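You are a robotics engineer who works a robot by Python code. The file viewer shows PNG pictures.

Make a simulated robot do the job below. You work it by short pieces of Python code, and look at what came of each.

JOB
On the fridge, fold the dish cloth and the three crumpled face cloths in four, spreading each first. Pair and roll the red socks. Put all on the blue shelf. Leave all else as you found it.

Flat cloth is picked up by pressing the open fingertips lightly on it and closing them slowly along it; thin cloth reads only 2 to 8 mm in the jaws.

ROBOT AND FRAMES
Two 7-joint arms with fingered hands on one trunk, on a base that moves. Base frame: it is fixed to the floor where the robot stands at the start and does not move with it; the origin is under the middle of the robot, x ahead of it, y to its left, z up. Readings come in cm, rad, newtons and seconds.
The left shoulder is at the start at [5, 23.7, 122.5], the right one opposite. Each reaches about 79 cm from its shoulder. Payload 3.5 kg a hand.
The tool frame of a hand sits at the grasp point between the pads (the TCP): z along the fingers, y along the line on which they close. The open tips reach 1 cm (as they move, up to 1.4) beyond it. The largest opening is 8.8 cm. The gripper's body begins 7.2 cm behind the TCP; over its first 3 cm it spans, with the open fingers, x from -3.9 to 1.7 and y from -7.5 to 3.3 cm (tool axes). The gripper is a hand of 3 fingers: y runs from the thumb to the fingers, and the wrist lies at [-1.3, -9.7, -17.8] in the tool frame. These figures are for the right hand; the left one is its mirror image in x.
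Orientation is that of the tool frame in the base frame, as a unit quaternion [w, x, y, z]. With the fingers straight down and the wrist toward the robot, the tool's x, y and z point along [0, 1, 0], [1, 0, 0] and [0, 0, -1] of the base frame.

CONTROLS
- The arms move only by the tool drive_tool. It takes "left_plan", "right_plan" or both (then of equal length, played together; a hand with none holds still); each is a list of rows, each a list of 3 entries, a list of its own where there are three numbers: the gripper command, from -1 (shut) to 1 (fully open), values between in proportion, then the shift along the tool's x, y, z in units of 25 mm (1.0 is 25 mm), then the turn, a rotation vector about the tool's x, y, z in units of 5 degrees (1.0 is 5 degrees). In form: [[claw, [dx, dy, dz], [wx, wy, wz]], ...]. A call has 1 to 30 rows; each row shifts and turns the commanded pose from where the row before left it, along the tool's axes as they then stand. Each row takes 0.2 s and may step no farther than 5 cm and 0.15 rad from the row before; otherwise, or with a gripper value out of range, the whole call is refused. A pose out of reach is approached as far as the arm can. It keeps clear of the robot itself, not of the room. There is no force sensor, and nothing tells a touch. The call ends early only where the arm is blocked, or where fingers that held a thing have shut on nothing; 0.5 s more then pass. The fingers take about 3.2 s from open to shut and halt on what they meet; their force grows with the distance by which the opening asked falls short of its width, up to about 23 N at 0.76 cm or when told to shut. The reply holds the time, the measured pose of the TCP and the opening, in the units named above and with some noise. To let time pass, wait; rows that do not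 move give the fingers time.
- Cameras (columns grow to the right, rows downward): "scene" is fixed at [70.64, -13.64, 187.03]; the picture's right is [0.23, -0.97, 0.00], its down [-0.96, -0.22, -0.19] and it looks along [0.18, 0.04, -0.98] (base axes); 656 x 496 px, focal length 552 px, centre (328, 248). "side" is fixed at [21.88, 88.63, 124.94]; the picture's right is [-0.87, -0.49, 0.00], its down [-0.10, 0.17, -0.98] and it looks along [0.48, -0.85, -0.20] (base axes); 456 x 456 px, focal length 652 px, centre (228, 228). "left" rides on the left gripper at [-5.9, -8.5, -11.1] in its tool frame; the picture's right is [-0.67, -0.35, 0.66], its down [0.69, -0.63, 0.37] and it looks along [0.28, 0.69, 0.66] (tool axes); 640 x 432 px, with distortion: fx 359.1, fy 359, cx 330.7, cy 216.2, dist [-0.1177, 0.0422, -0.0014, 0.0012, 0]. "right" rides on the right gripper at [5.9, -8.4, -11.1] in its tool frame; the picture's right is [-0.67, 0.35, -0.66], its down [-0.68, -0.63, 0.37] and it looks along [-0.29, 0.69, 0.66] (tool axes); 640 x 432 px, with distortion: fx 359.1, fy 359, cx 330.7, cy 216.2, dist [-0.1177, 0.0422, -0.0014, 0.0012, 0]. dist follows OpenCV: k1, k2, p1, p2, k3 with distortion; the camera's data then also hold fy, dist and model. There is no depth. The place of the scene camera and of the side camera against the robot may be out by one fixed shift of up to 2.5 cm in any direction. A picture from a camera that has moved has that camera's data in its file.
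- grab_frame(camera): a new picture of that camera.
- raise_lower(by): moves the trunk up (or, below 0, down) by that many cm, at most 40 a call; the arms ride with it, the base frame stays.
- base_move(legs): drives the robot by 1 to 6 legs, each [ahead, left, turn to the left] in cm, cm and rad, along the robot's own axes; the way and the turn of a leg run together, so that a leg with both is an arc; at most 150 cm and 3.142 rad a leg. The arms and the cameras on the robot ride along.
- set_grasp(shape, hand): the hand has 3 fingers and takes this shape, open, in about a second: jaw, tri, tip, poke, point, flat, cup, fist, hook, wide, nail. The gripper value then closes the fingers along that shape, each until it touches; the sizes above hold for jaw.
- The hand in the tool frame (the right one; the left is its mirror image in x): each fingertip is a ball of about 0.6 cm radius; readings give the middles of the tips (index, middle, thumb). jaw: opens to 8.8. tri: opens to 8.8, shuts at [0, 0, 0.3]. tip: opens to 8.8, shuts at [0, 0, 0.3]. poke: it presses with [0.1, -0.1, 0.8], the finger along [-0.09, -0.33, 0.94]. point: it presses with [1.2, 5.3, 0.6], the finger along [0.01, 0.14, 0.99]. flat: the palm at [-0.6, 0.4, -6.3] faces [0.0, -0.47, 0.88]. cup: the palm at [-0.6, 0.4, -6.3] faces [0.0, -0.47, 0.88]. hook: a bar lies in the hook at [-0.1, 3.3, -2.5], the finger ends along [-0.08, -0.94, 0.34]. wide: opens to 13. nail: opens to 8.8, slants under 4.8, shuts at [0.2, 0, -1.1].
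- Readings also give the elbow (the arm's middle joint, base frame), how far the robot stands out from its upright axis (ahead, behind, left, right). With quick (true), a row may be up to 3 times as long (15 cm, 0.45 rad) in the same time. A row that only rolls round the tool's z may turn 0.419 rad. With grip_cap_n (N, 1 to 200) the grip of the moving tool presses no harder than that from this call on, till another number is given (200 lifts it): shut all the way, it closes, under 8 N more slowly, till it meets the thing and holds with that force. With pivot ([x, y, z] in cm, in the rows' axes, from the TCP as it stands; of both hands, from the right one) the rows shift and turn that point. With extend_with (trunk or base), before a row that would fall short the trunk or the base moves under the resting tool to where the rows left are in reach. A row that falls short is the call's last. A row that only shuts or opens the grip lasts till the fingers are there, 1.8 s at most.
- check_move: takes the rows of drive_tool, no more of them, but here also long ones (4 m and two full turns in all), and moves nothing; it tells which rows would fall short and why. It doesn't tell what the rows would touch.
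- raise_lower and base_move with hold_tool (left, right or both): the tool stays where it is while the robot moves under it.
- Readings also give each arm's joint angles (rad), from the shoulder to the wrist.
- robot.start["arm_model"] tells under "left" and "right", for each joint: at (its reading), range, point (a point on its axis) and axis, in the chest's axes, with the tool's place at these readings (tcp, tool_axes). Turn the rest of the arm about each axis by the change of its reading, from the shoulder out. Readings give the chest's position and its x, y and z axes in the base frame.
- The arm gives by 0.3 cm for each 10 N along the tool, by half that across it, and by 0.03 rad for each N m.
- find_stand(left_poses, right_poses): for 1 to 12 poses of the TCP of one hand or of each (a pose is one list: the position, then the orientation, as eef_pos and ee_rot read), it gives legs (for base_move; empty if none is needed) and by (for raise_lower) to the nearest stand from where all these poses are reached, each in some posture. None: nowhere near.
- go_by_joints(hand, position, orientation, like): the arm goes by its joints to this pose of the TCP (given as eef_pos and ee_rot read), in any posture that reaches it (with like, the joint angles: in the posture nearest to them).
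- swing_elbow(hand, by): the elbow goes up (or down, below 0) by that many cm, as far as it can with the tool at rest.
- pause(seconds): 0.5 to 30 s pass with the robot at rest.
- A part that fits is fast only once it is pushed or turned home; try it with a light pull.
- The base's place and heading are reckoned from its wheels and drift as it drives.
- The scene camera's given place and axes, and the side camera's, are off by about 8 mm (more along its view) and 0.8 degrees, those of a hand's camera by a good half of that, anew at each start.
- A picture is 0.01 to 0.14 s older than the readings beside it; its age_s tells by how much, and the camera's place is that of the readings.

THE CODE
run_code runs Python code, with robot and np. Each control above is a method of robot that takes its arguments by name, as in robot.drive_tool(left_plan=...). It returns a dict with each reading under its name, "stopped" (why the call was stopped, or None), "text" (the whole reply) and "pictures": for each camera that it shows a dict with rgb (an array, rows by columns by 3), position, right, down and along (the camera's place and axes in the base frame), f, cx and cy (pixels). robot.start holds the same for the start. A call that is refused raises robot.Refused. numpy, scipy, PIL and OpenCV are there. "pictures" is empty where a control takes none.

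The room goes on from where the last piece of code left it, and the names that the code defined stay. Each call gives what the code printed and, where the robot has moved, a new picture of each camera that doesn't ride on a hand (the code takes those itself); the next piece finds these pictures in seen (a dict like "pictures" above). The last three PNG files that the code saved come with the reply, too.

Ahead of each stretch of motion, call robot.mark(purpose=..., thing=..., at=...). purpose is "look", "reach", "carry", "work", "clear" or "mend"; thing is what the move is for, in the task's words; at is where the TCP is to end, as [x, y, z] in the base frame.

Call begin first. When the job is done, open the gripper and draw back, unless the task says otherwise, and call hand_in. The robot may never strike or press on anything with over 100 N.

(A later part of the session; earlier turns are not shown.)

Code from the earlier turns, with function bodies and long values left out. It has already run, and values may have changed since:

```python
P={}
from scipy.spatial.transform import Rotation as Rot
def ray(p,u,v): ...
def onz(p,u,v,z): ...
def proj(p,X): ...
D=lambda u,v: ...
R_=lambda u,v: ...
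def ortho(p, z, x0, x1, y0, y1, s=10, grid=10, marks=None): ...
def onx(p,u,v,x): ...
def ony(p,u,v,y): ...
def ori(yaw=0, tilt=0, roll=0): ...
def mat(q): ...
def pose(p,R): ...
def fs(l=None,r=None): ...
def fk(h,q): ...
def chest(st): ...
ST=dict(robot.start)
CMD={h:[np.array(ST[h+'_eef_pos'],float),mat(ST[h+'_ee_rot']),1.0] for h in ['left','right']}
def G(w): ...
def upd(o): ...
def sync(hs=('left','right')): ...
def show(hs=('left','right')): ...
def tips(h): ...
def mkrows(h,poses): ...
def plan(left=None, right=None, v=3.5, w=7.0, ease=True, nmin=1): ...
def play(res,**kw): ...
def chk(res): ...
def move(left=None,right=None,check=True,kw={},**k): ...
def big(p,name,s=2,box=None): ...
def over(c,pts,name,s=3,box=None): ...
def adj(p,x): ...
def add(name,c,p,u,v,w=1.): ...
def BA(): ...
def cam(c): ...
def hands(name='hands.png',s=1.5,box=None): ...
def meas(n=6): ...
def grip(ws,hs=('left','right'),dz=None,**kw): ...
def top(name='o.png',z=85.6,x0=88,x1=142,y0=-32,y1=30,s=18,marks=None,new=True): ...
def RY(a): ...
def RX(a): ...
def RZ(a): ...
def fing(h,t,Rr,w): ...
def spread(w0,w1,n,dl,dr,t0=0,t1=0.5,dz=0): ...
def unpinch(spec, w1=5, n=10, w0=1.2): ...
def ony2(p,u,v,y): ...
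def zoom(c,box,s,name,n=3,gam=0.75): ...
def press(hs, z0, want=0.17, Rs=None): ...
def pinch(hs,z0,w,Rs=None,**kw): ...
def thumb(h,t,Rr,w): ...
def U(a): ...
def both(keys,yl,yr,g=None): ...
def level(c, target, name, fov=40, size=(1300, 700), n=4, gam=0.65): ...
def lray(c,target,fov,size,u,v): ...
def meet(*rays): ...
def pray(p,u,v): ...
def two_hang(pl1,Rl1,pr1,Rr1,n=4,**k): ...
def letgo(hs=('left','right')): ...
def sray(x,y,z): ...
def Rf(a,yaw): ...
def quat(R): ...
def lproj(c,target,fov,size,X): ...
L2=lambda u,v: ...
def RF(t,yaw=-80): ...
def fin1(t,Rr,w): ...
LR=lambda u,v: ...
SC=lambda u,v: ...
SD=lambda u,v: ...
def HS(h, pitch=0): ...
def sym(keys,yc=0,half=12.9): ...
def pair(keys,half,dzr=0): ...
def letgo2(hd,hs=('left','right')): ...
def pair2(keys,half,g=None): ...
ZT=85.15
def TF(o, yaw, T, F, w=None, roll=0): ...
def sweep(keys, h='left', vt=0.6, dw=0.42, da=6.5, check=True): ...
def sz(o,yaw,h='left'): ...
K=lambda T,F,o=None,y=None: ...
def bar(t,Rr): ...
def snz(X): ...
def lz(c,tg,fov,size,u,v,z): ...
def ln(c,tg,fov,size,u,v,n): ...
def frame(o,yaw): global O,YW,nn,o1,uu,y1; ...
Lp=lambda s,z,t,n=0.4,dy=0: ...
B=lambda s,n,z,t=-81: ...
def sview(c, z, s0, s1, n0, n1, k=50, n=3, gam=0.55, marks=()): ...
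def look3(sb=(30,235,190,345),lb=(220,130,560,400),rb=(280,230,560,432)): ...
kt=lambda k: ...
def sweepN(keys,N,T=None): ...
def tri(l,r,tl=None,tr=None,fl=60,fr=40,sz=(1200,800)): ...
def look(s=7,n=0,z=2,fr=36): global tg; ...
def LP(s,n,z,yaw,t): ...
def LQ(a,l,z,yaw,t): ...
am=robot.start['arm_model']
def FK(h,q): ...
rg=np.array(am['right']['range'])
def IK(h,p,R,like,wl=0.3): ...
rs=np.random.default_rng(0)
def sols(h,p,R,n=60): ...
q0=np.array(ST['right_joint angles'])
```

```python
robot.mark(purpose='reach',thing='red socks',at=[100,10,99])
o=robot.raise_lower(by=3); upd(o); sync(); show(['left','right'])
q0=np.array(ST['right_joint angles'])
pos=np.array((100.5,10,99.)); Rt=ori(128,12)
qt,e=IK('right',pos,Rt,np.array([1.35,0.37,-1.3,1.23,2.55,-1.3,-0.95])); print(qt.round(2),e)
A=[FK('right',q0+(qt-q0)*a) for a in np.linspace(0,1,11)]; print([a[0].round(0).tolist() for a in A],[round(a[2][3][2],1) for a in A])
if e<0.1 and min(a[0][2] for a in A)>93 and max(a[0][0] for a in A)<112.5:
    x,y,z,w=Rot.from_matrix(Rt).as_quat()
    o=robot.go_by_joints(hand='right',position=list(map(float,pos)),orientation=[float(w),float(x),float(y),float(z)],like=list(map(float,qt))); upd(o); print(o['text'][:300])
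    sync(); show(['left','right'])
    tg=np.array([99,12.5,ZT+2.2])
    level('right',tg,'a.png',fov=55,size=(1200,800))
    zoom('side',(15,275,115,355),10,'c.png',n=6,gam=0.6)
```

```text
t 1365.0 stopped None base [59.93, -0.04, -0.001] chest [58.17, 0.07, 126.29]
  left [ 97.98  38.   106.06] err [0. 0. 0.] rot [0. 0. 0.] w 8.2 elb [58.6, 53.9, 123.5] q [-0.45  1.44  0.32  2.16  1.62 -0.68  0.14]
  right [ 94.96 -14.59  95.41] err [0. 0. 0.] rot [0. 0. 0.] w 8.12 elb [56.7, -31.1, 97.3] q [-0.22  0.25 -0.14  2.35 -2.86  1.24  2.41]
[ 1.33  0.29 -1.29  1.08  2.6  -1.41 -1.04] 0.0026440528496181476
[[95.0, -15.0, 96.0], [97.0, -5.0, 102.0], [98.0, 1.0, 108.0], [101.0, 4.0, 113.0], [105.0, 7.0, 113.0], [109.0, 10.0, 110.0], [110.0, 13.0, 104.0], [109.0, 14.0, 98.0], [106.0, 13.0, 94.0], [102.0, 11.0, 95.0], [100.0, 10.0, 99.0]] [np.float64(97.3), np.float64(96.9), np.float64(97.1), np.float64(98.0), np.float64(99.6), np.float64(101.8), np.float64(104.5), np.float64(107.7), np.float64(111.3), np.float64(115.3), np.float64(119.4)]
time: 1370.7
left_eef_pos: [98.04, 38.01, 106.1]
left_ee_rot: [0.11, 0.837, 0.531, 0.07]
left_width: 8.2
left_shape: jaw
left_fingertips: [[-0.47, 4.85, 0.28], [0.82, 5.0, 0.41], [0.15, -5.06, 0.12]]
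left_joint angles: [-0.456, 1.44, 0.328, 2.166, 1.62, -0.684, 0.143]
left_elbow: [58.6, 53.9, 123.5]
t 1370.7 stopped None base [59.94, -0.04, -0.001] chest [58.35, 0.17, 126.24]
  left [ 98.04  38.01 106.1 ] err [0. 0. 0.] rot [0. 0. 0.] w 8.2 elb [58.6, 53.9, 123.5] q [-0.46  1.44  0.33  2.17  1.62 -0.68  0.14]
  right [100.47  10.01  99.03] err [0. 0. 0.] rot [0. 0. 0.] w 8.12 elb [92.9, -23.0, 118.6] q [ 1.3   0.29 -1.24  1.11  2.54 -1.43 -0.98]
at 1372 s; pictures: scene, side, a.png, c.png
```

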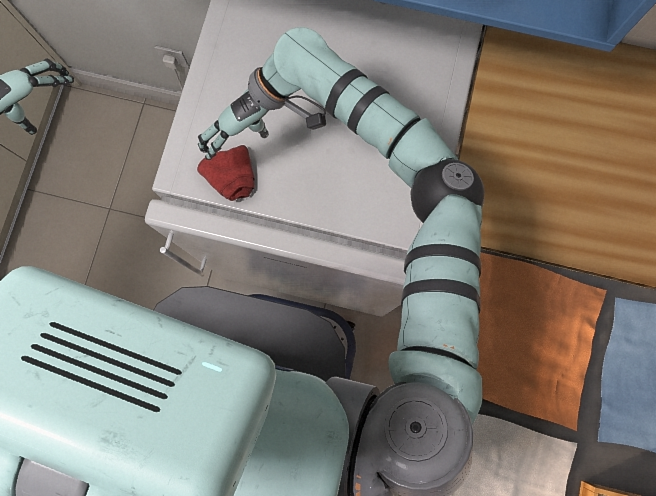

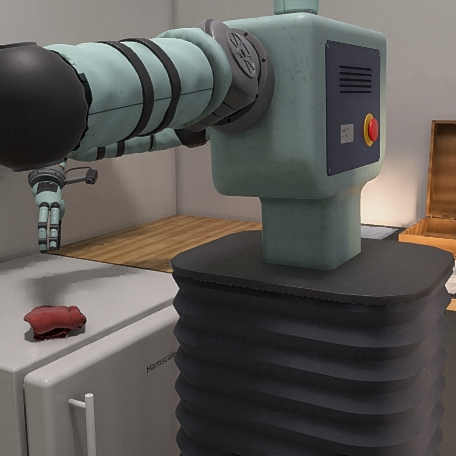

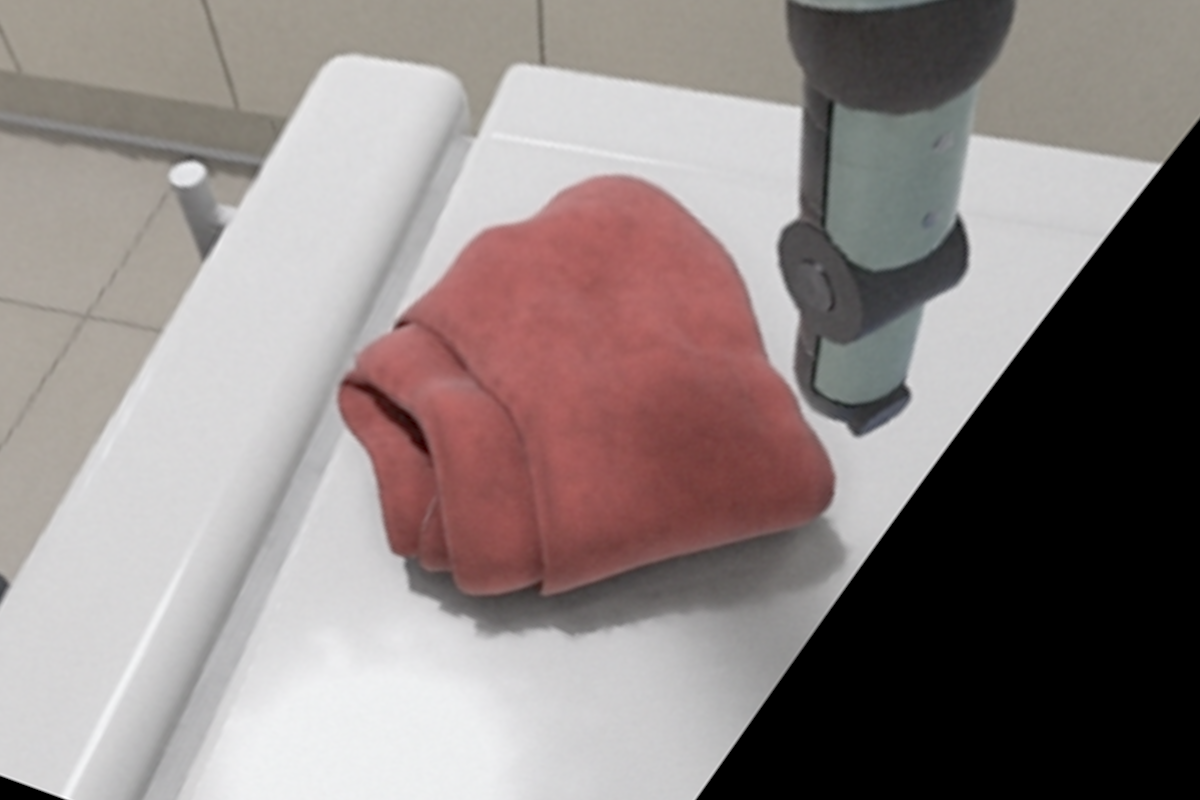

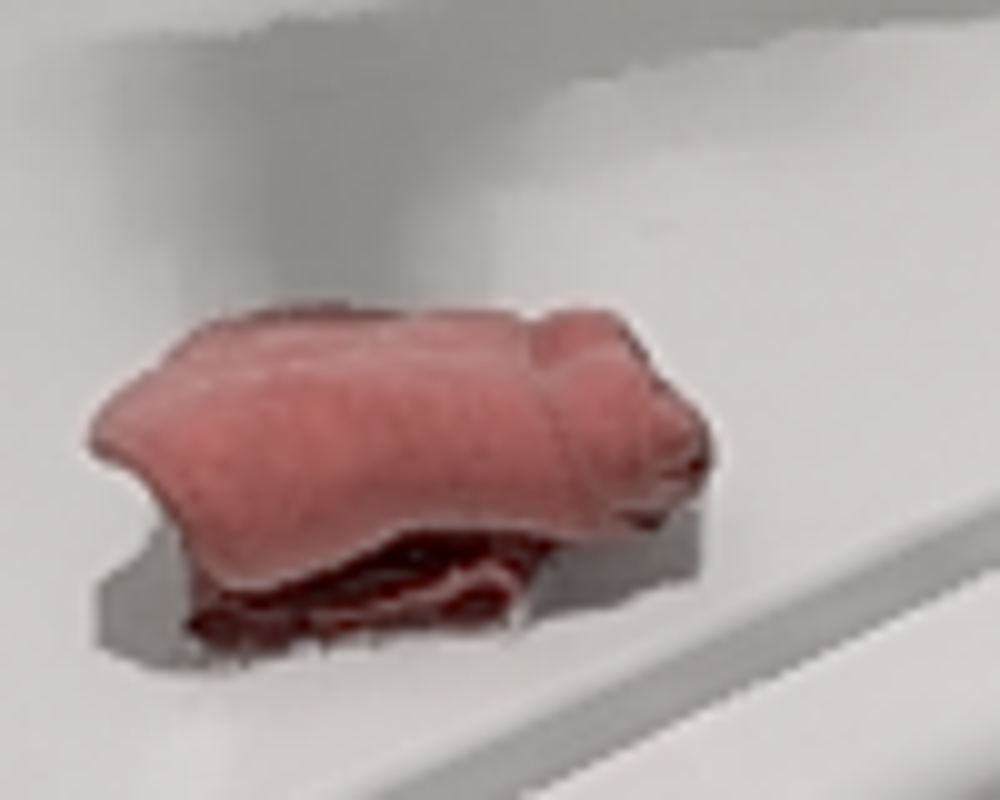

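```python
c6=(100.8,9.7); yw=110
ks=[K((1.6,3.2),(-4.6,6.8),c6,yw+2),K((1.2,0.9),(-4.4,4.6),c6,yw),K((0.2,0.68),(-4.4,3.2),c6,yw),K((-2.2,0.7),(-4.6,2.45),c6,yw)]
k1=kt(ks[0]); ra=plan(right=[k1],v=2.5,w=6)
save=list(CMD['right']); CMD['right']=list(k1)
rb=sweep(ks,h='right',vt=0.65,dw=0.45,da=6,check=False); CMD['right']=save
res={'right':ra['right']+rb['right']}
p,R,g=res['right'][-1]; print(p,p+R@[5.9,-8.4,-11.1],p+R@[-1.3,-9.7,-17.8],len(res['right']))
ok=chk(res); print(ok)
if ok:
    res['right']+=[(p,R,G(1.0)),(p,R,-1.0)]
    robot.mark(purpose='reach',thing='red socks',at=list(p))
    play(res,grip_cap_n=12); show(['right']); print(tips('right'))
    level('right',tg,'a.png',fov=60,size=(1200,800))
    zoom('side',(15,265,115,355),10,'c.png',n=6,gam=0.6)
```

```text
[99.69 12.76 86.91] [98.77 -1.98 90.16] [107.34  -4.46  94.51] 18
True
t 1378.5 stopped None base [59.94, -0.04, -0.001] chest [58.29, 0.16, 126.28]
  right [99.67 12.82 86.89] err [-0.02  0.06 -0.02] rot [ 0.3 -0.2  0.1] w 1.32 elb [85.8, -19.4, 106.8] q [ 0.87  0.04 -0.91  0.64  2.6  -1.4  -1.49]
[[ 98.76  13.85  87.48]
 [100.18  14.14  87.33]
 [ 99.74  12.34  86.41]]
at 1379 s; pictures: scene, side, a.png, c.png
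```

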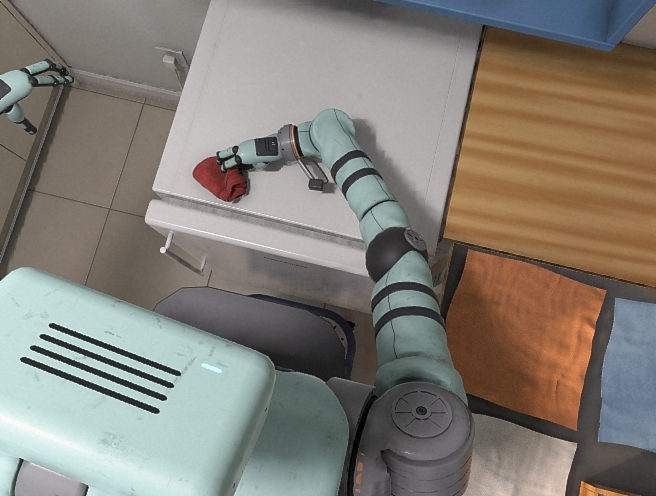

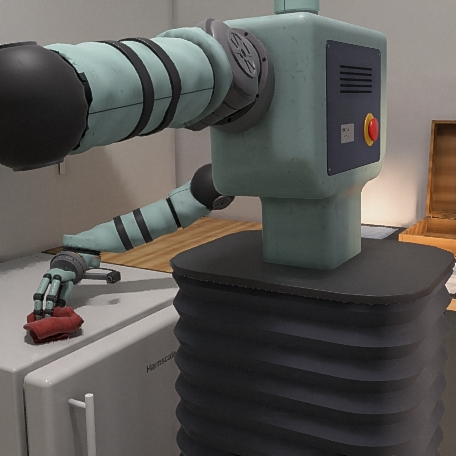

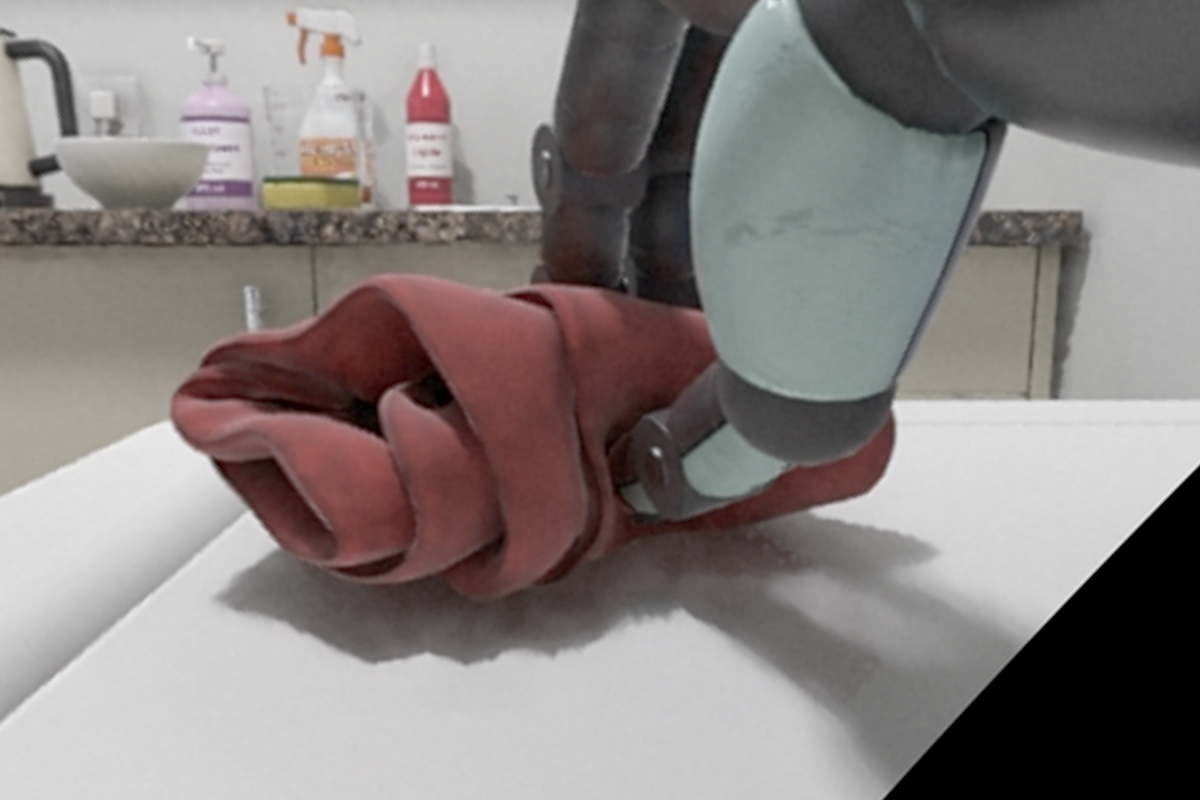

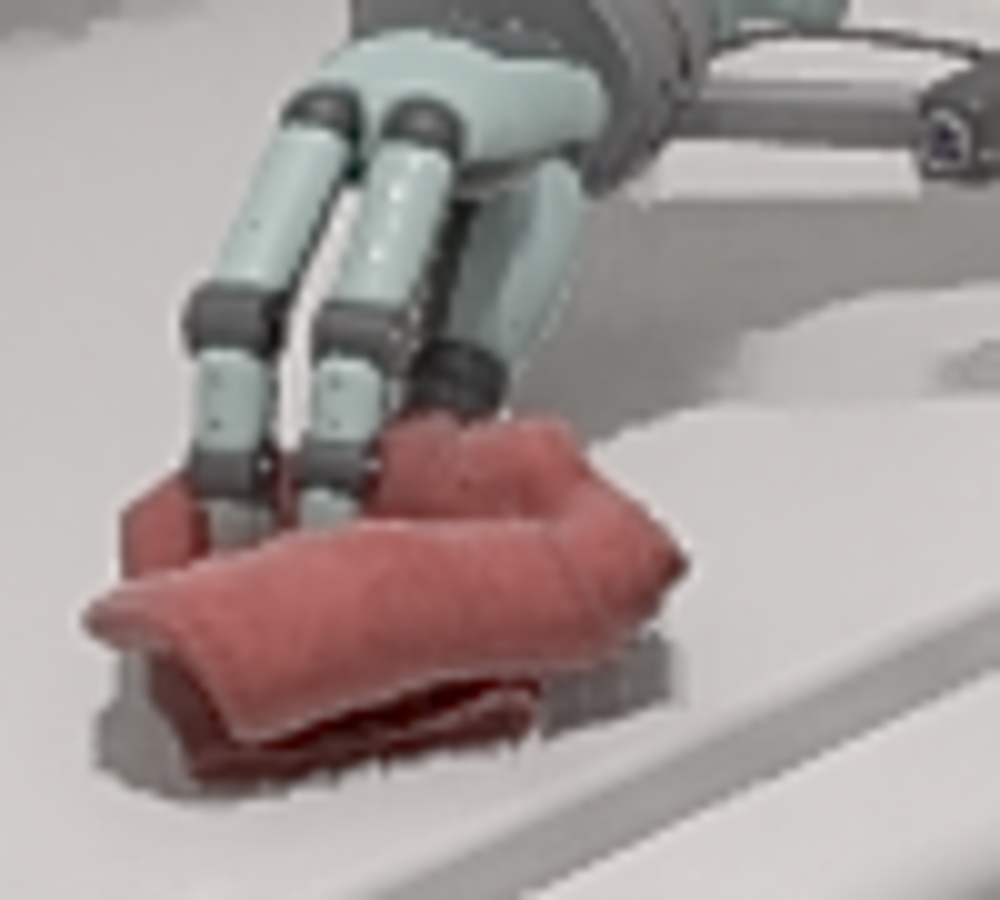

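```python
p,R,g=CMD['right']
robot.mark(purpose='carry',thing='red socks',at=[127,-34.5,119.3])
move(right=[(p+[0,-0.3,3],R,None),((100,10,96),ori(103,42),None)],v=1.3,w=4)
show(['right'])
tg=ST['right_eef_pos']+np.array([-0.5,1,-1]); 
level('right',tg,'a.png',fov=65,size=(1200,800))
zoom('side',(10,215,130,335),8,'c.png',n=6,gam=0.6)
top('b.png',96,88,112,-2,24,40)
```

```text
t 1380.8 stopped None base [59.94, -0.04, -0.001] chest [58.31, 0.13, 126.28]
  right [99.99 10.04 95.94] err [-0.01  0.04 -0.06] rot [0.1 0.1 0.2] w 1.34 elb [85.3, -28.6, 106.3] q [ 0.78  0.33 -0.89  1.27  2.45 -1.11 -1.2 ]
at 1382 s; pictures: scene, side, a.png, c.png, b.png
```

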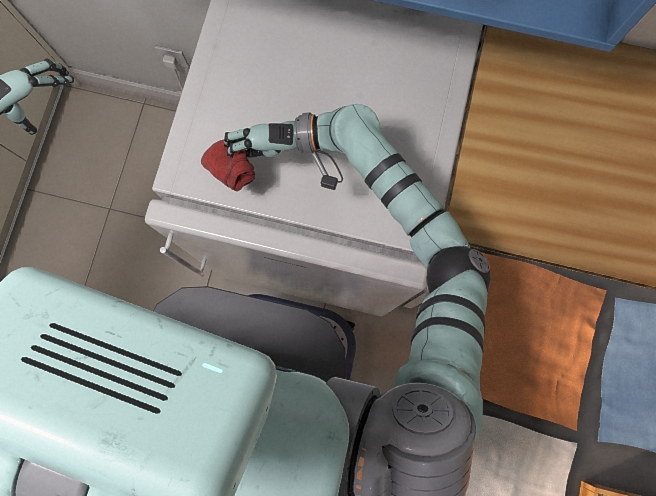

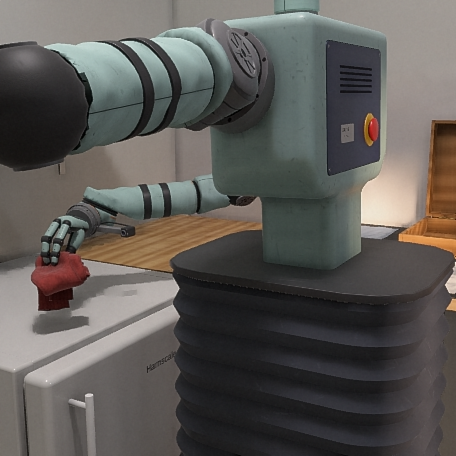

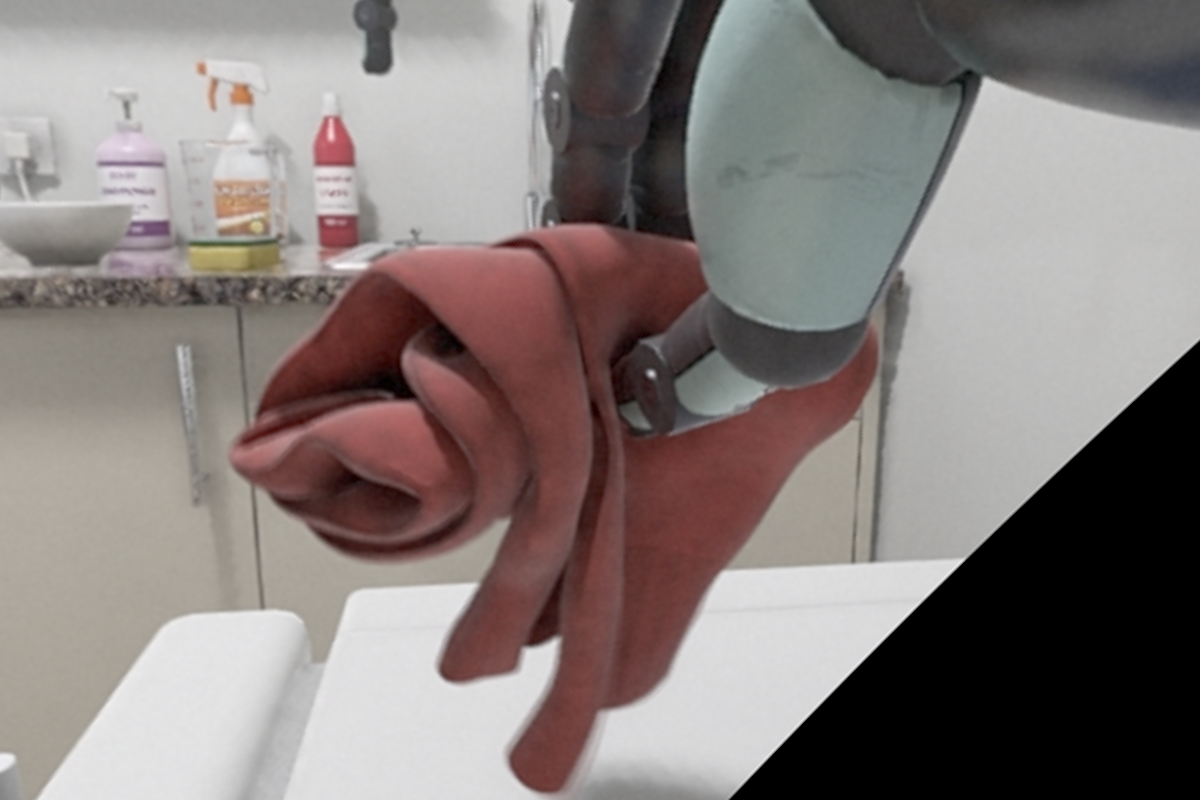

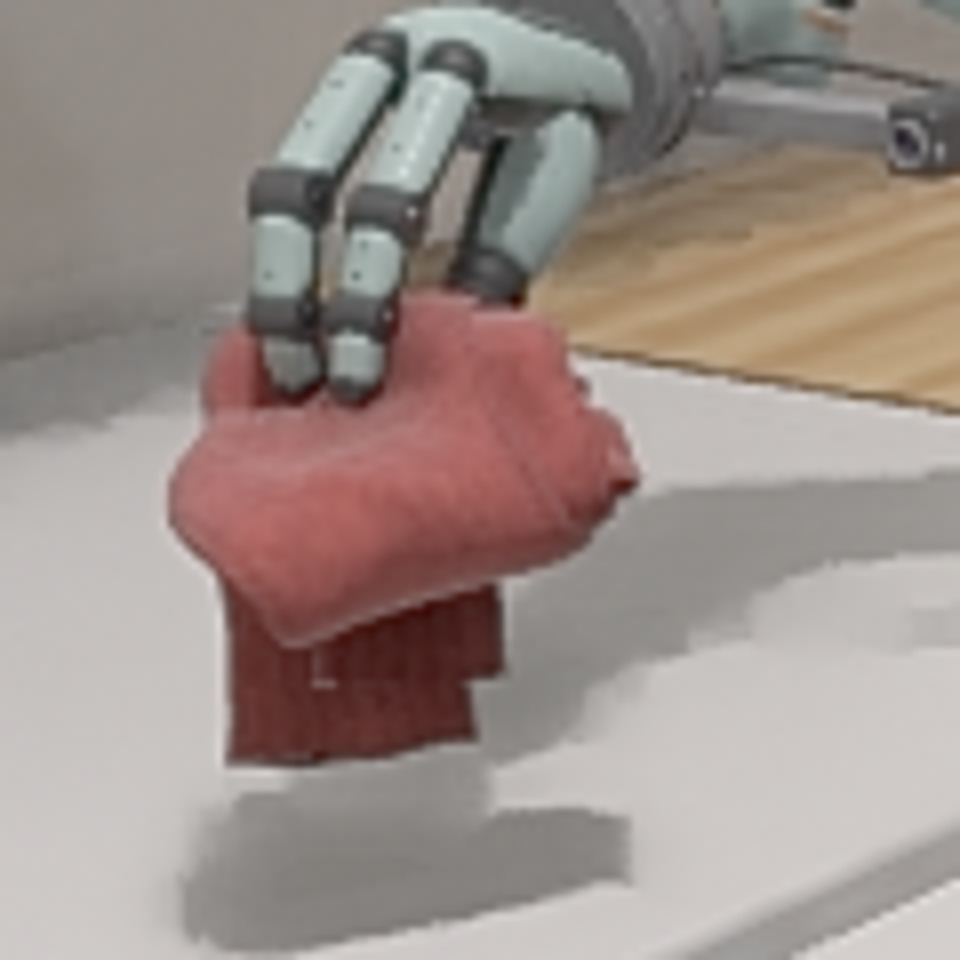

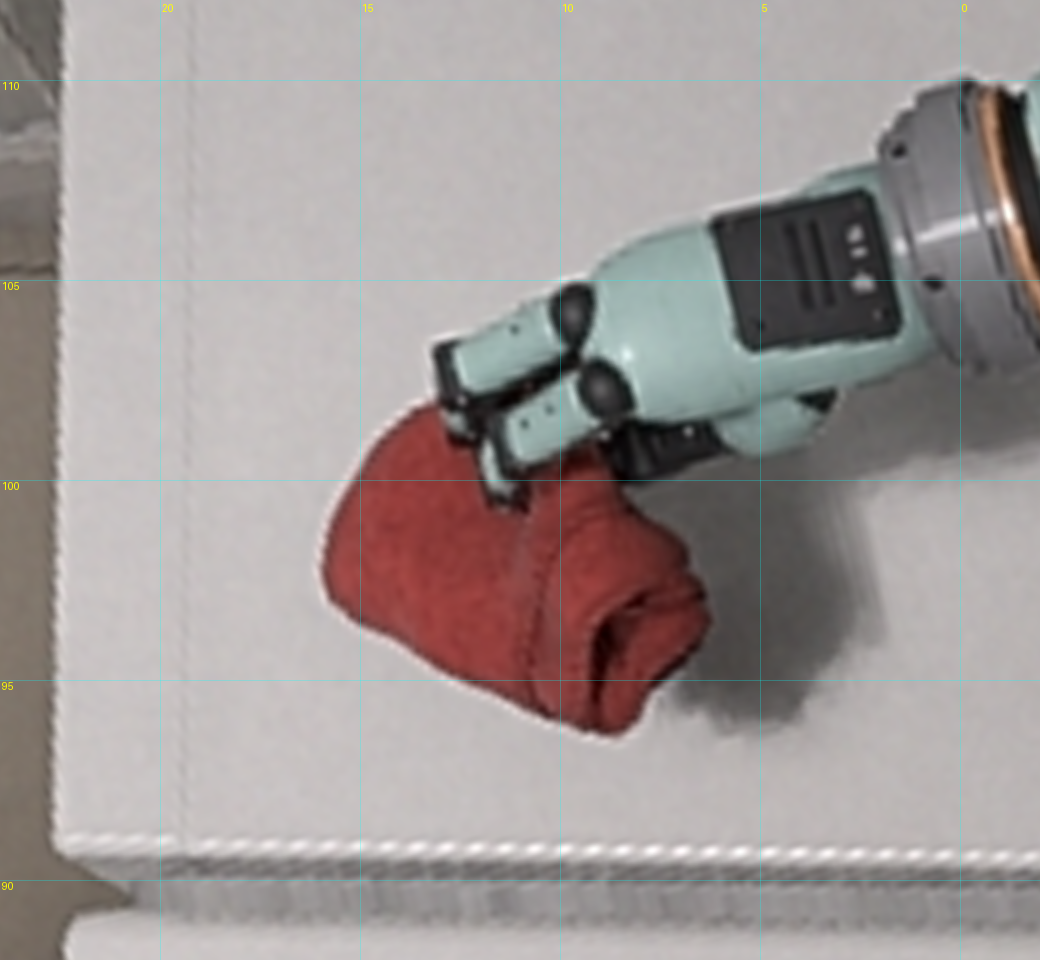

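```python
ks=[((101,-3,106),ori(74,42),None),((104,-18,119),ori(36,42),None),((112,-30,127.5),ori(0,42),None),((120,-34,129),ori(-15,42),None)]
rest=[((131,-35,126),ori(-15,42),None),((127,-35.3,119.3),ori(-15,42),None)]
print(chk(plan(right=ks+rest,v=3,w=6)))
move(right=ks,v=2.8,w=6)
show(['right'])
level('right',(129,-33,118),'a.png',fov=75,size=(1300,900))
top('b.png',117.2,108,136,-48,-18,32)
```

```text
True
t 1390.7 stopped None base [59.94, -0.04, -0.001] chest [58.29, 0.01, 126.39]
  right [120.13 -34.14 128.81] err [ 0.13 -0.14 -0.19] rot [-0.  -0.1  0.1] w 1.02 elb [83.8, -44.2, 117.3] q [ 0.84  0.9  -0.17  1.89  0.72 -1.58  1.21]
at 1392 s; pictures: scene, side, a.png, b.png
```

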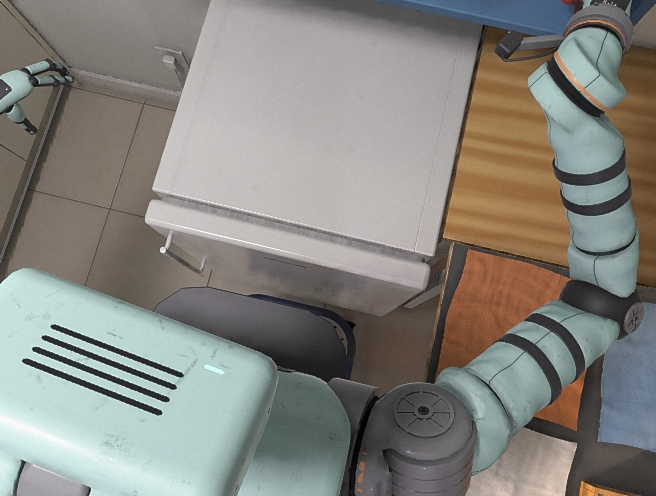

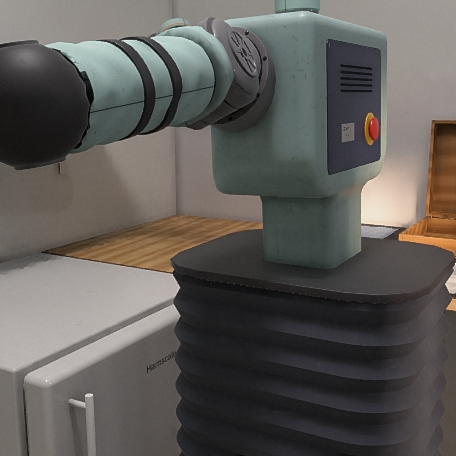

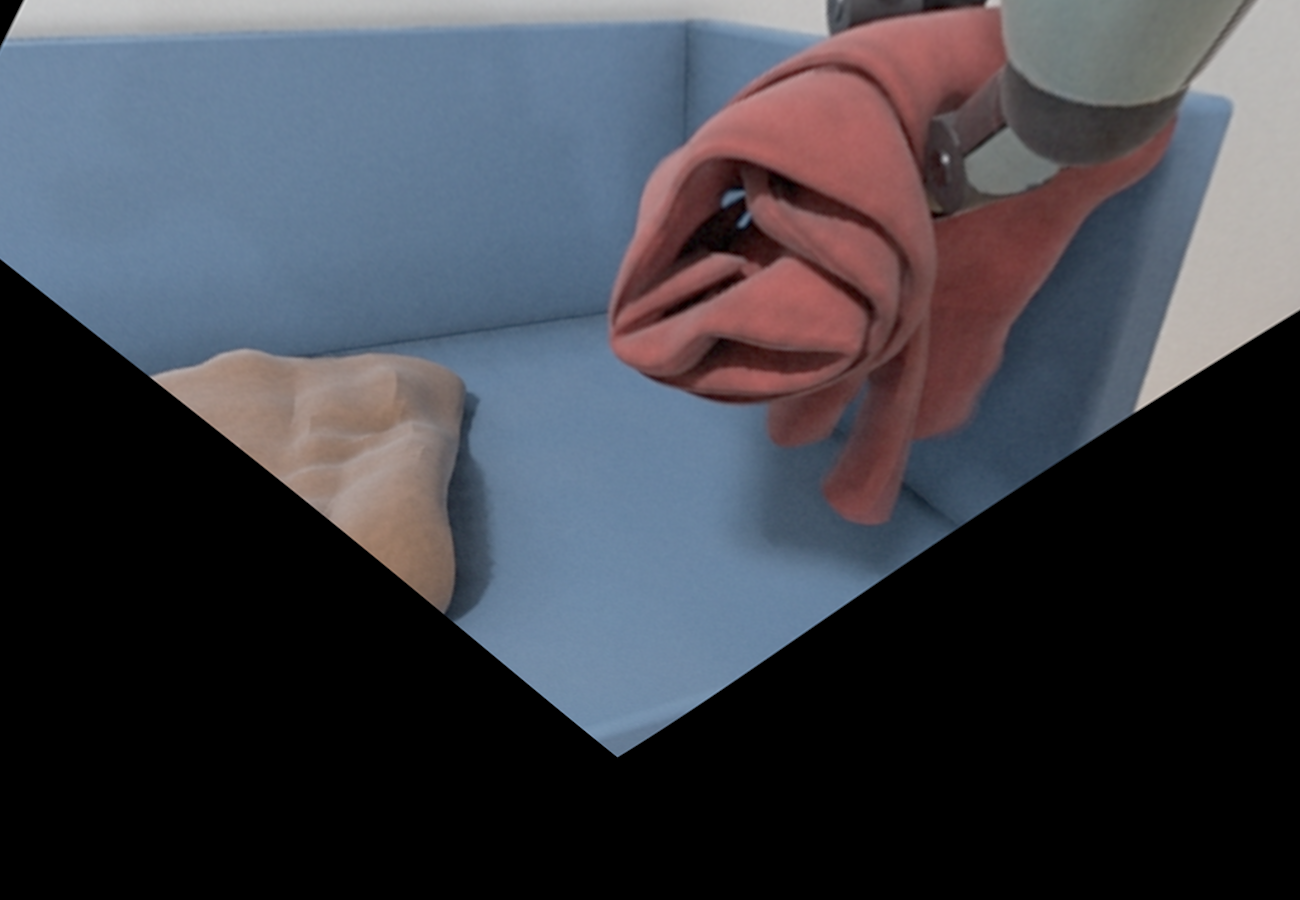

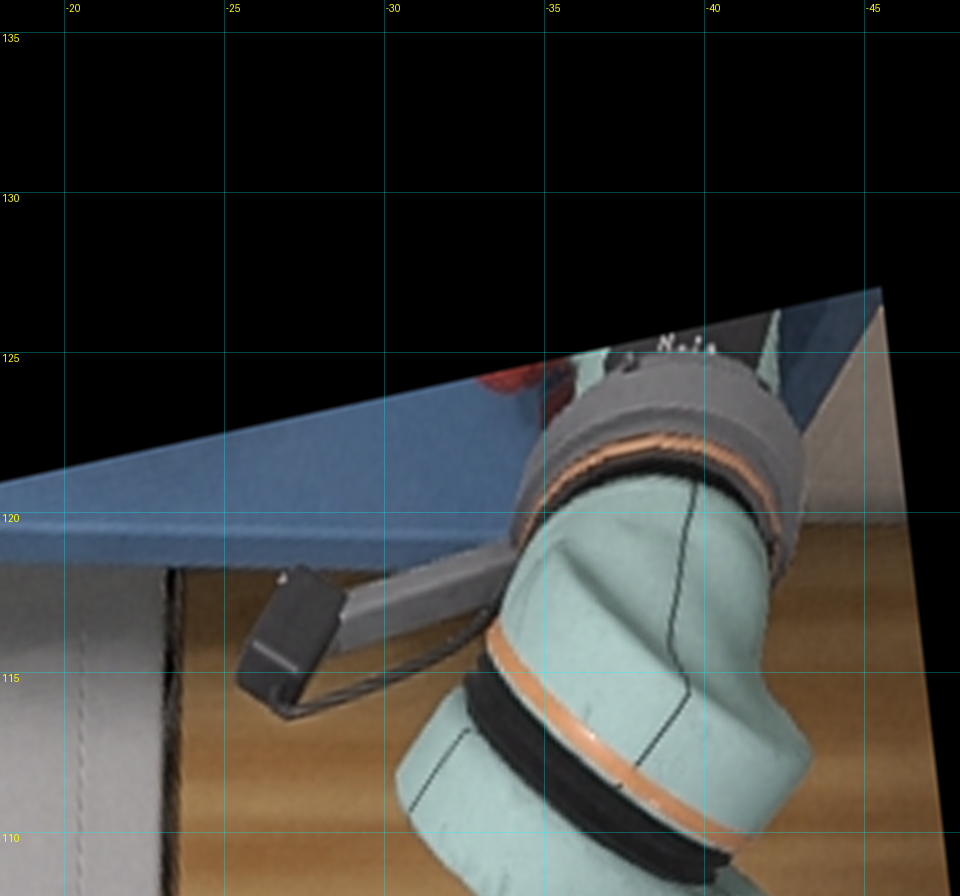

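```python
p=cam('right'); p=P['right']
ortho(p,117.2,116,145,-46,-18,s=32,grid=2).save('a.png')
ortho(p,119.0,116,145,-46,-18,s=32,grid=2).save('b.png')
level('right',ST['right_eef_pos']+np.array([1,1,-2]),'c.png',fov=60,size=(1200,900))
print(p['position'])
```

```text
[107.97 -24.54 131.21]
at 1392 s; pictures: a.png, b.png, c.png
```

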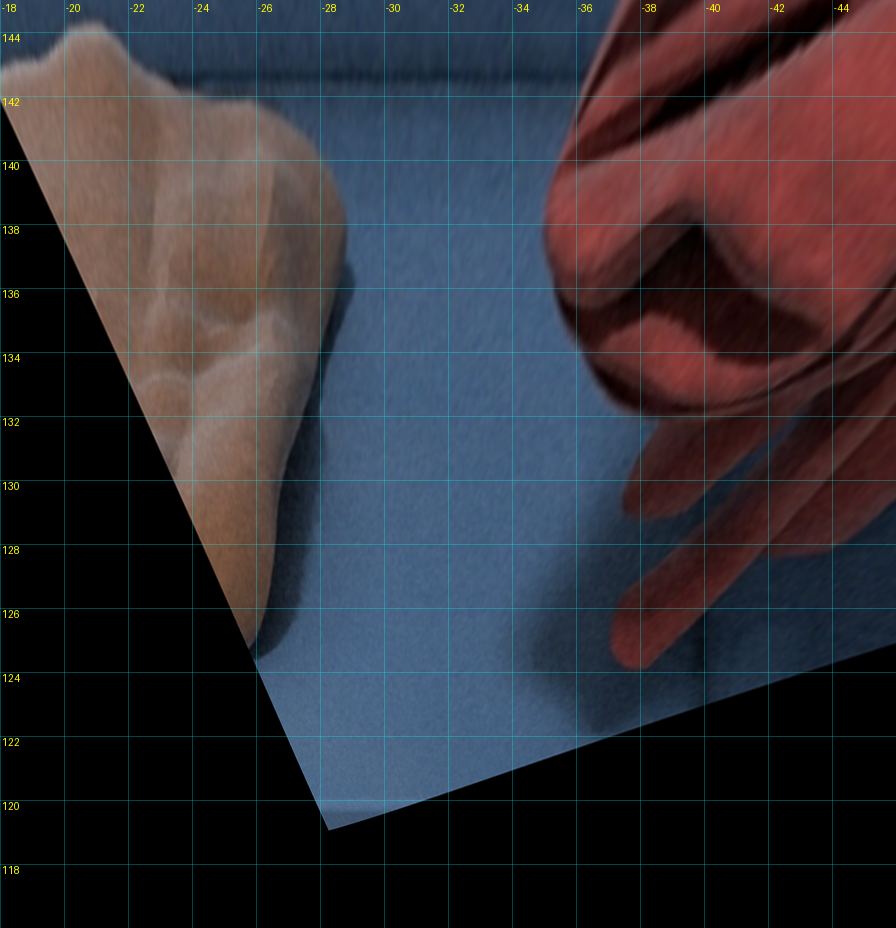

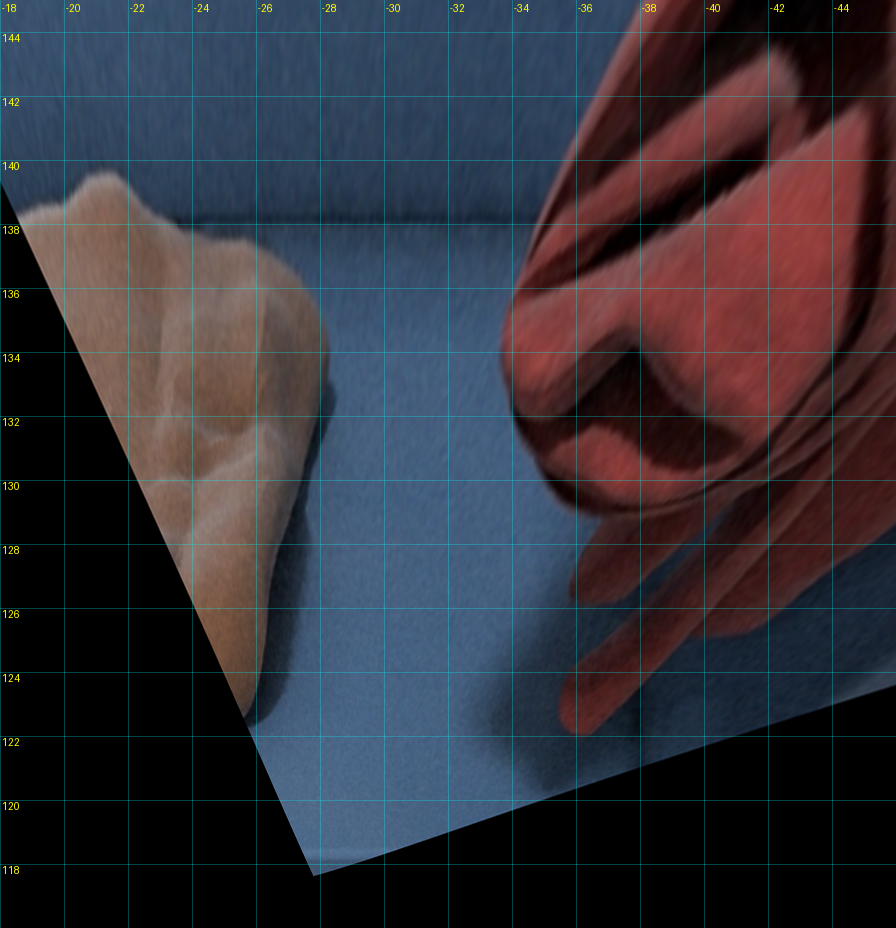

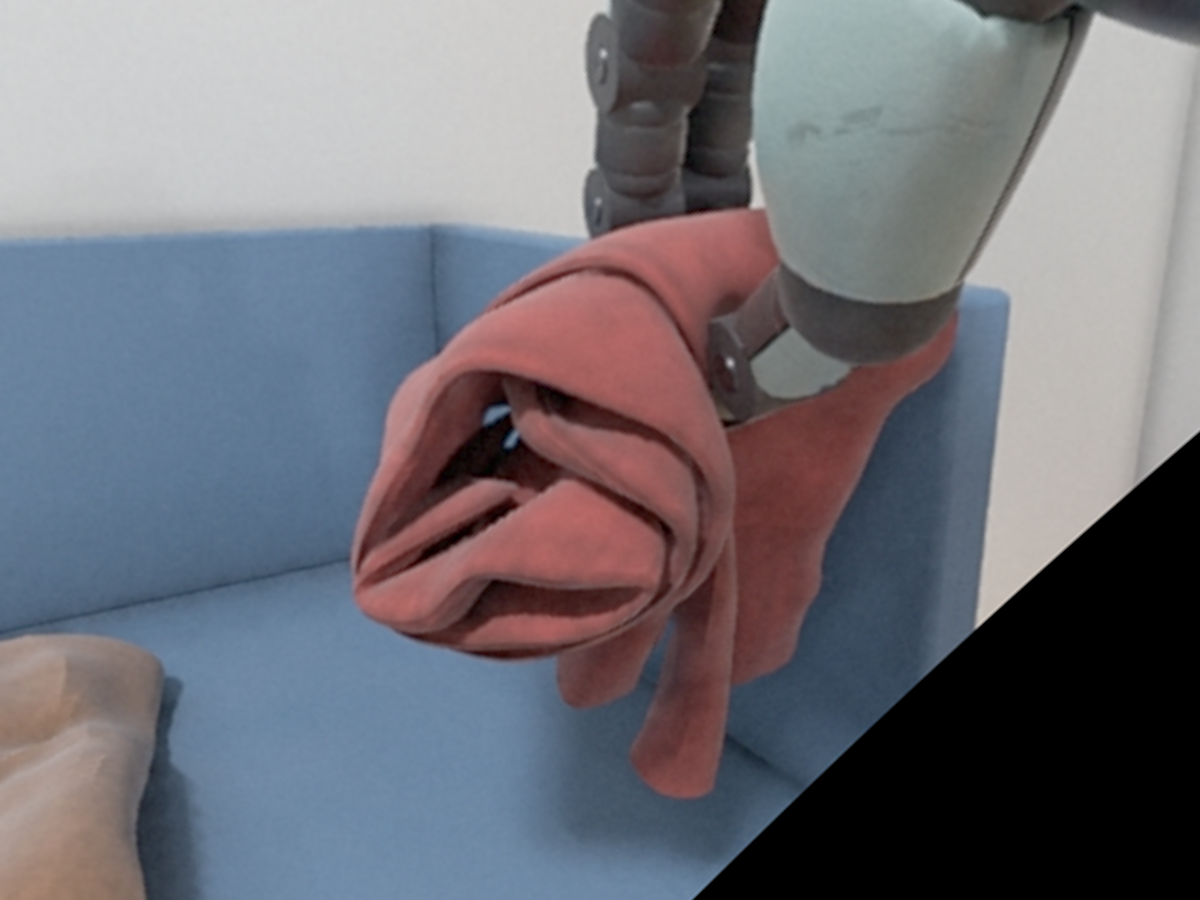

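```python
Rs=ori(-15,42)
move(right=[((128,-34,128),Rs,None),((133,-34,125.6),Rs,None),((132.6,-34.1,123.9),Rs,None),((130.6,-34.5,121.6),Rs,None)],v=1.3,w=5,kw=dict(grip_cap_n=18))
show(['right'])
level('right',ST['right_eef_pos']+np.array([1,0.5,-1.5]),'c.png',fov=65,size=(1200,900))
```

```text
t 1396.0 stopped None base [59.94, -0.04, -0.001] chest [58.32, 0.01, 126.34]
  right [130.7  -34.53 121.4 ] err [ 0.1  -0.03 -0.2 ] rot [ 0.3 -0.2  0.1] w 0.8 elb [87.0, -40.2, 116.8] q [ 0.95  0.77 -0.36  1.41  0.41 -1.11  1.11]
at 1396 s; pictures: scene, side, c.png
```

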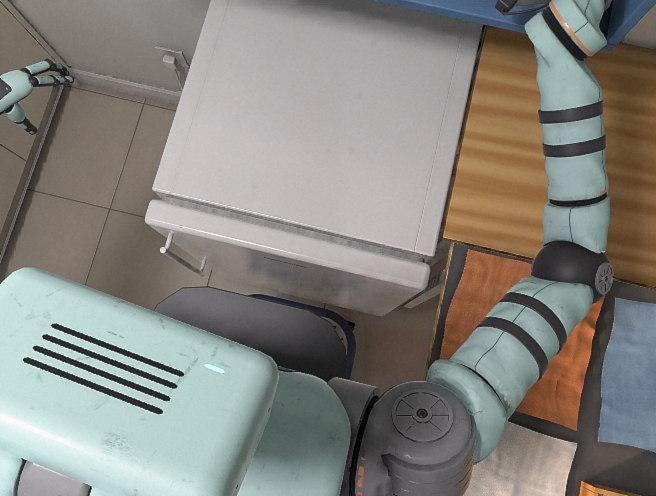

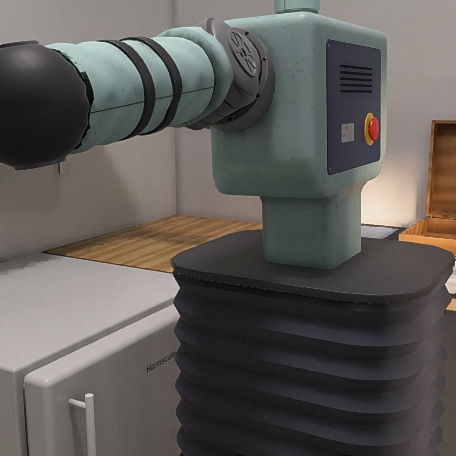

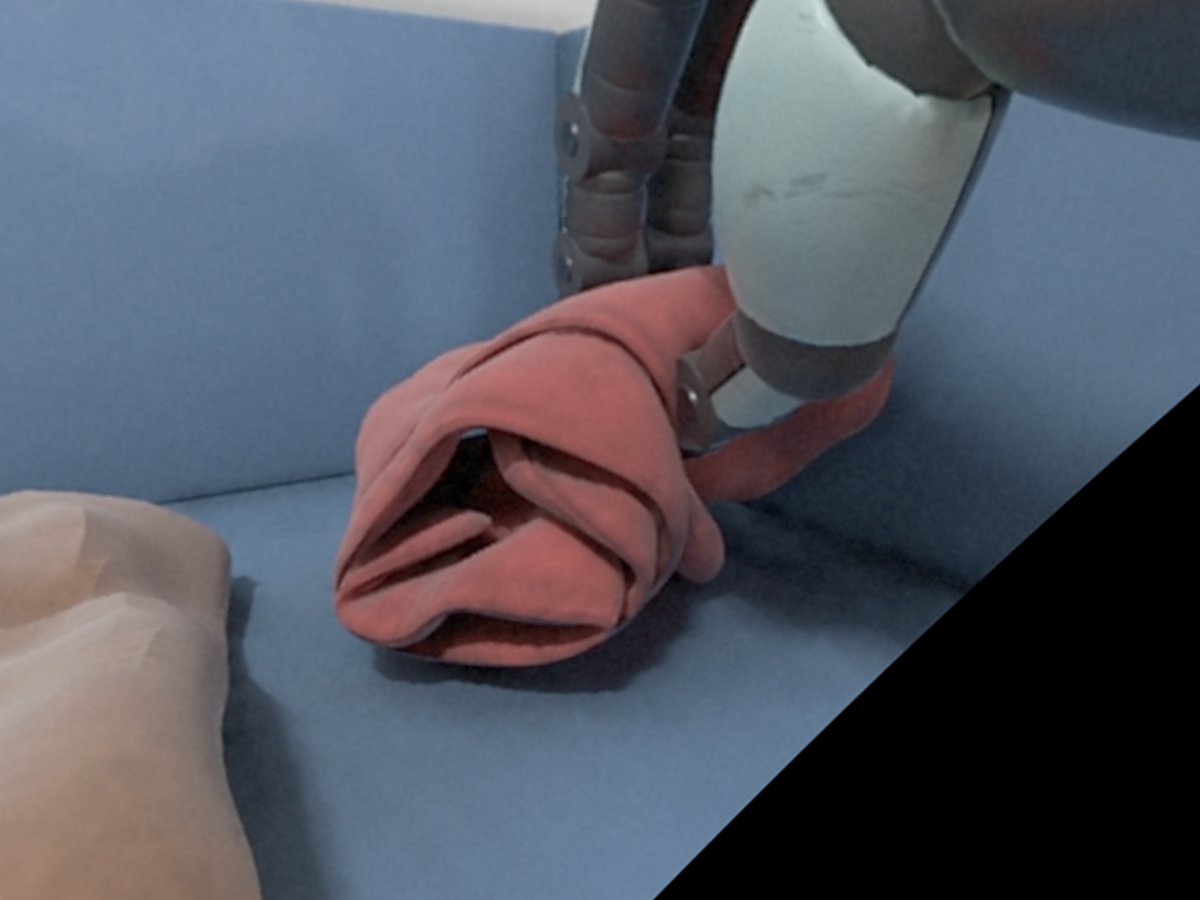

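```python
move(right=[((129.3,-34.7,120.3),Rs,None),((128.7,-34.8,119.5),Rs,None)],v=0.6,w=5)
show(['right'])
level('right',ST['right_eef_pos']+np.array([1,0.5,0]),'c.png',fov=65,size=(1200,900))
```

```text
t 1397.8 stopped None base [59.94, -0.04, -0.001] chest [58.31, 0.02, 126.34]
  right [128.78 -34.88 119.36] err [ 0.08 -0.08 -0.14] rot [ 0.3 -0.2  0.1] w 0.8 elb [85.3, -41.3, 115.0] q [ 0.85  0.79 -0.34  1.51  0.39 -1.13  1.14]
at 1398 s; pictures: scene, side, c.png
```

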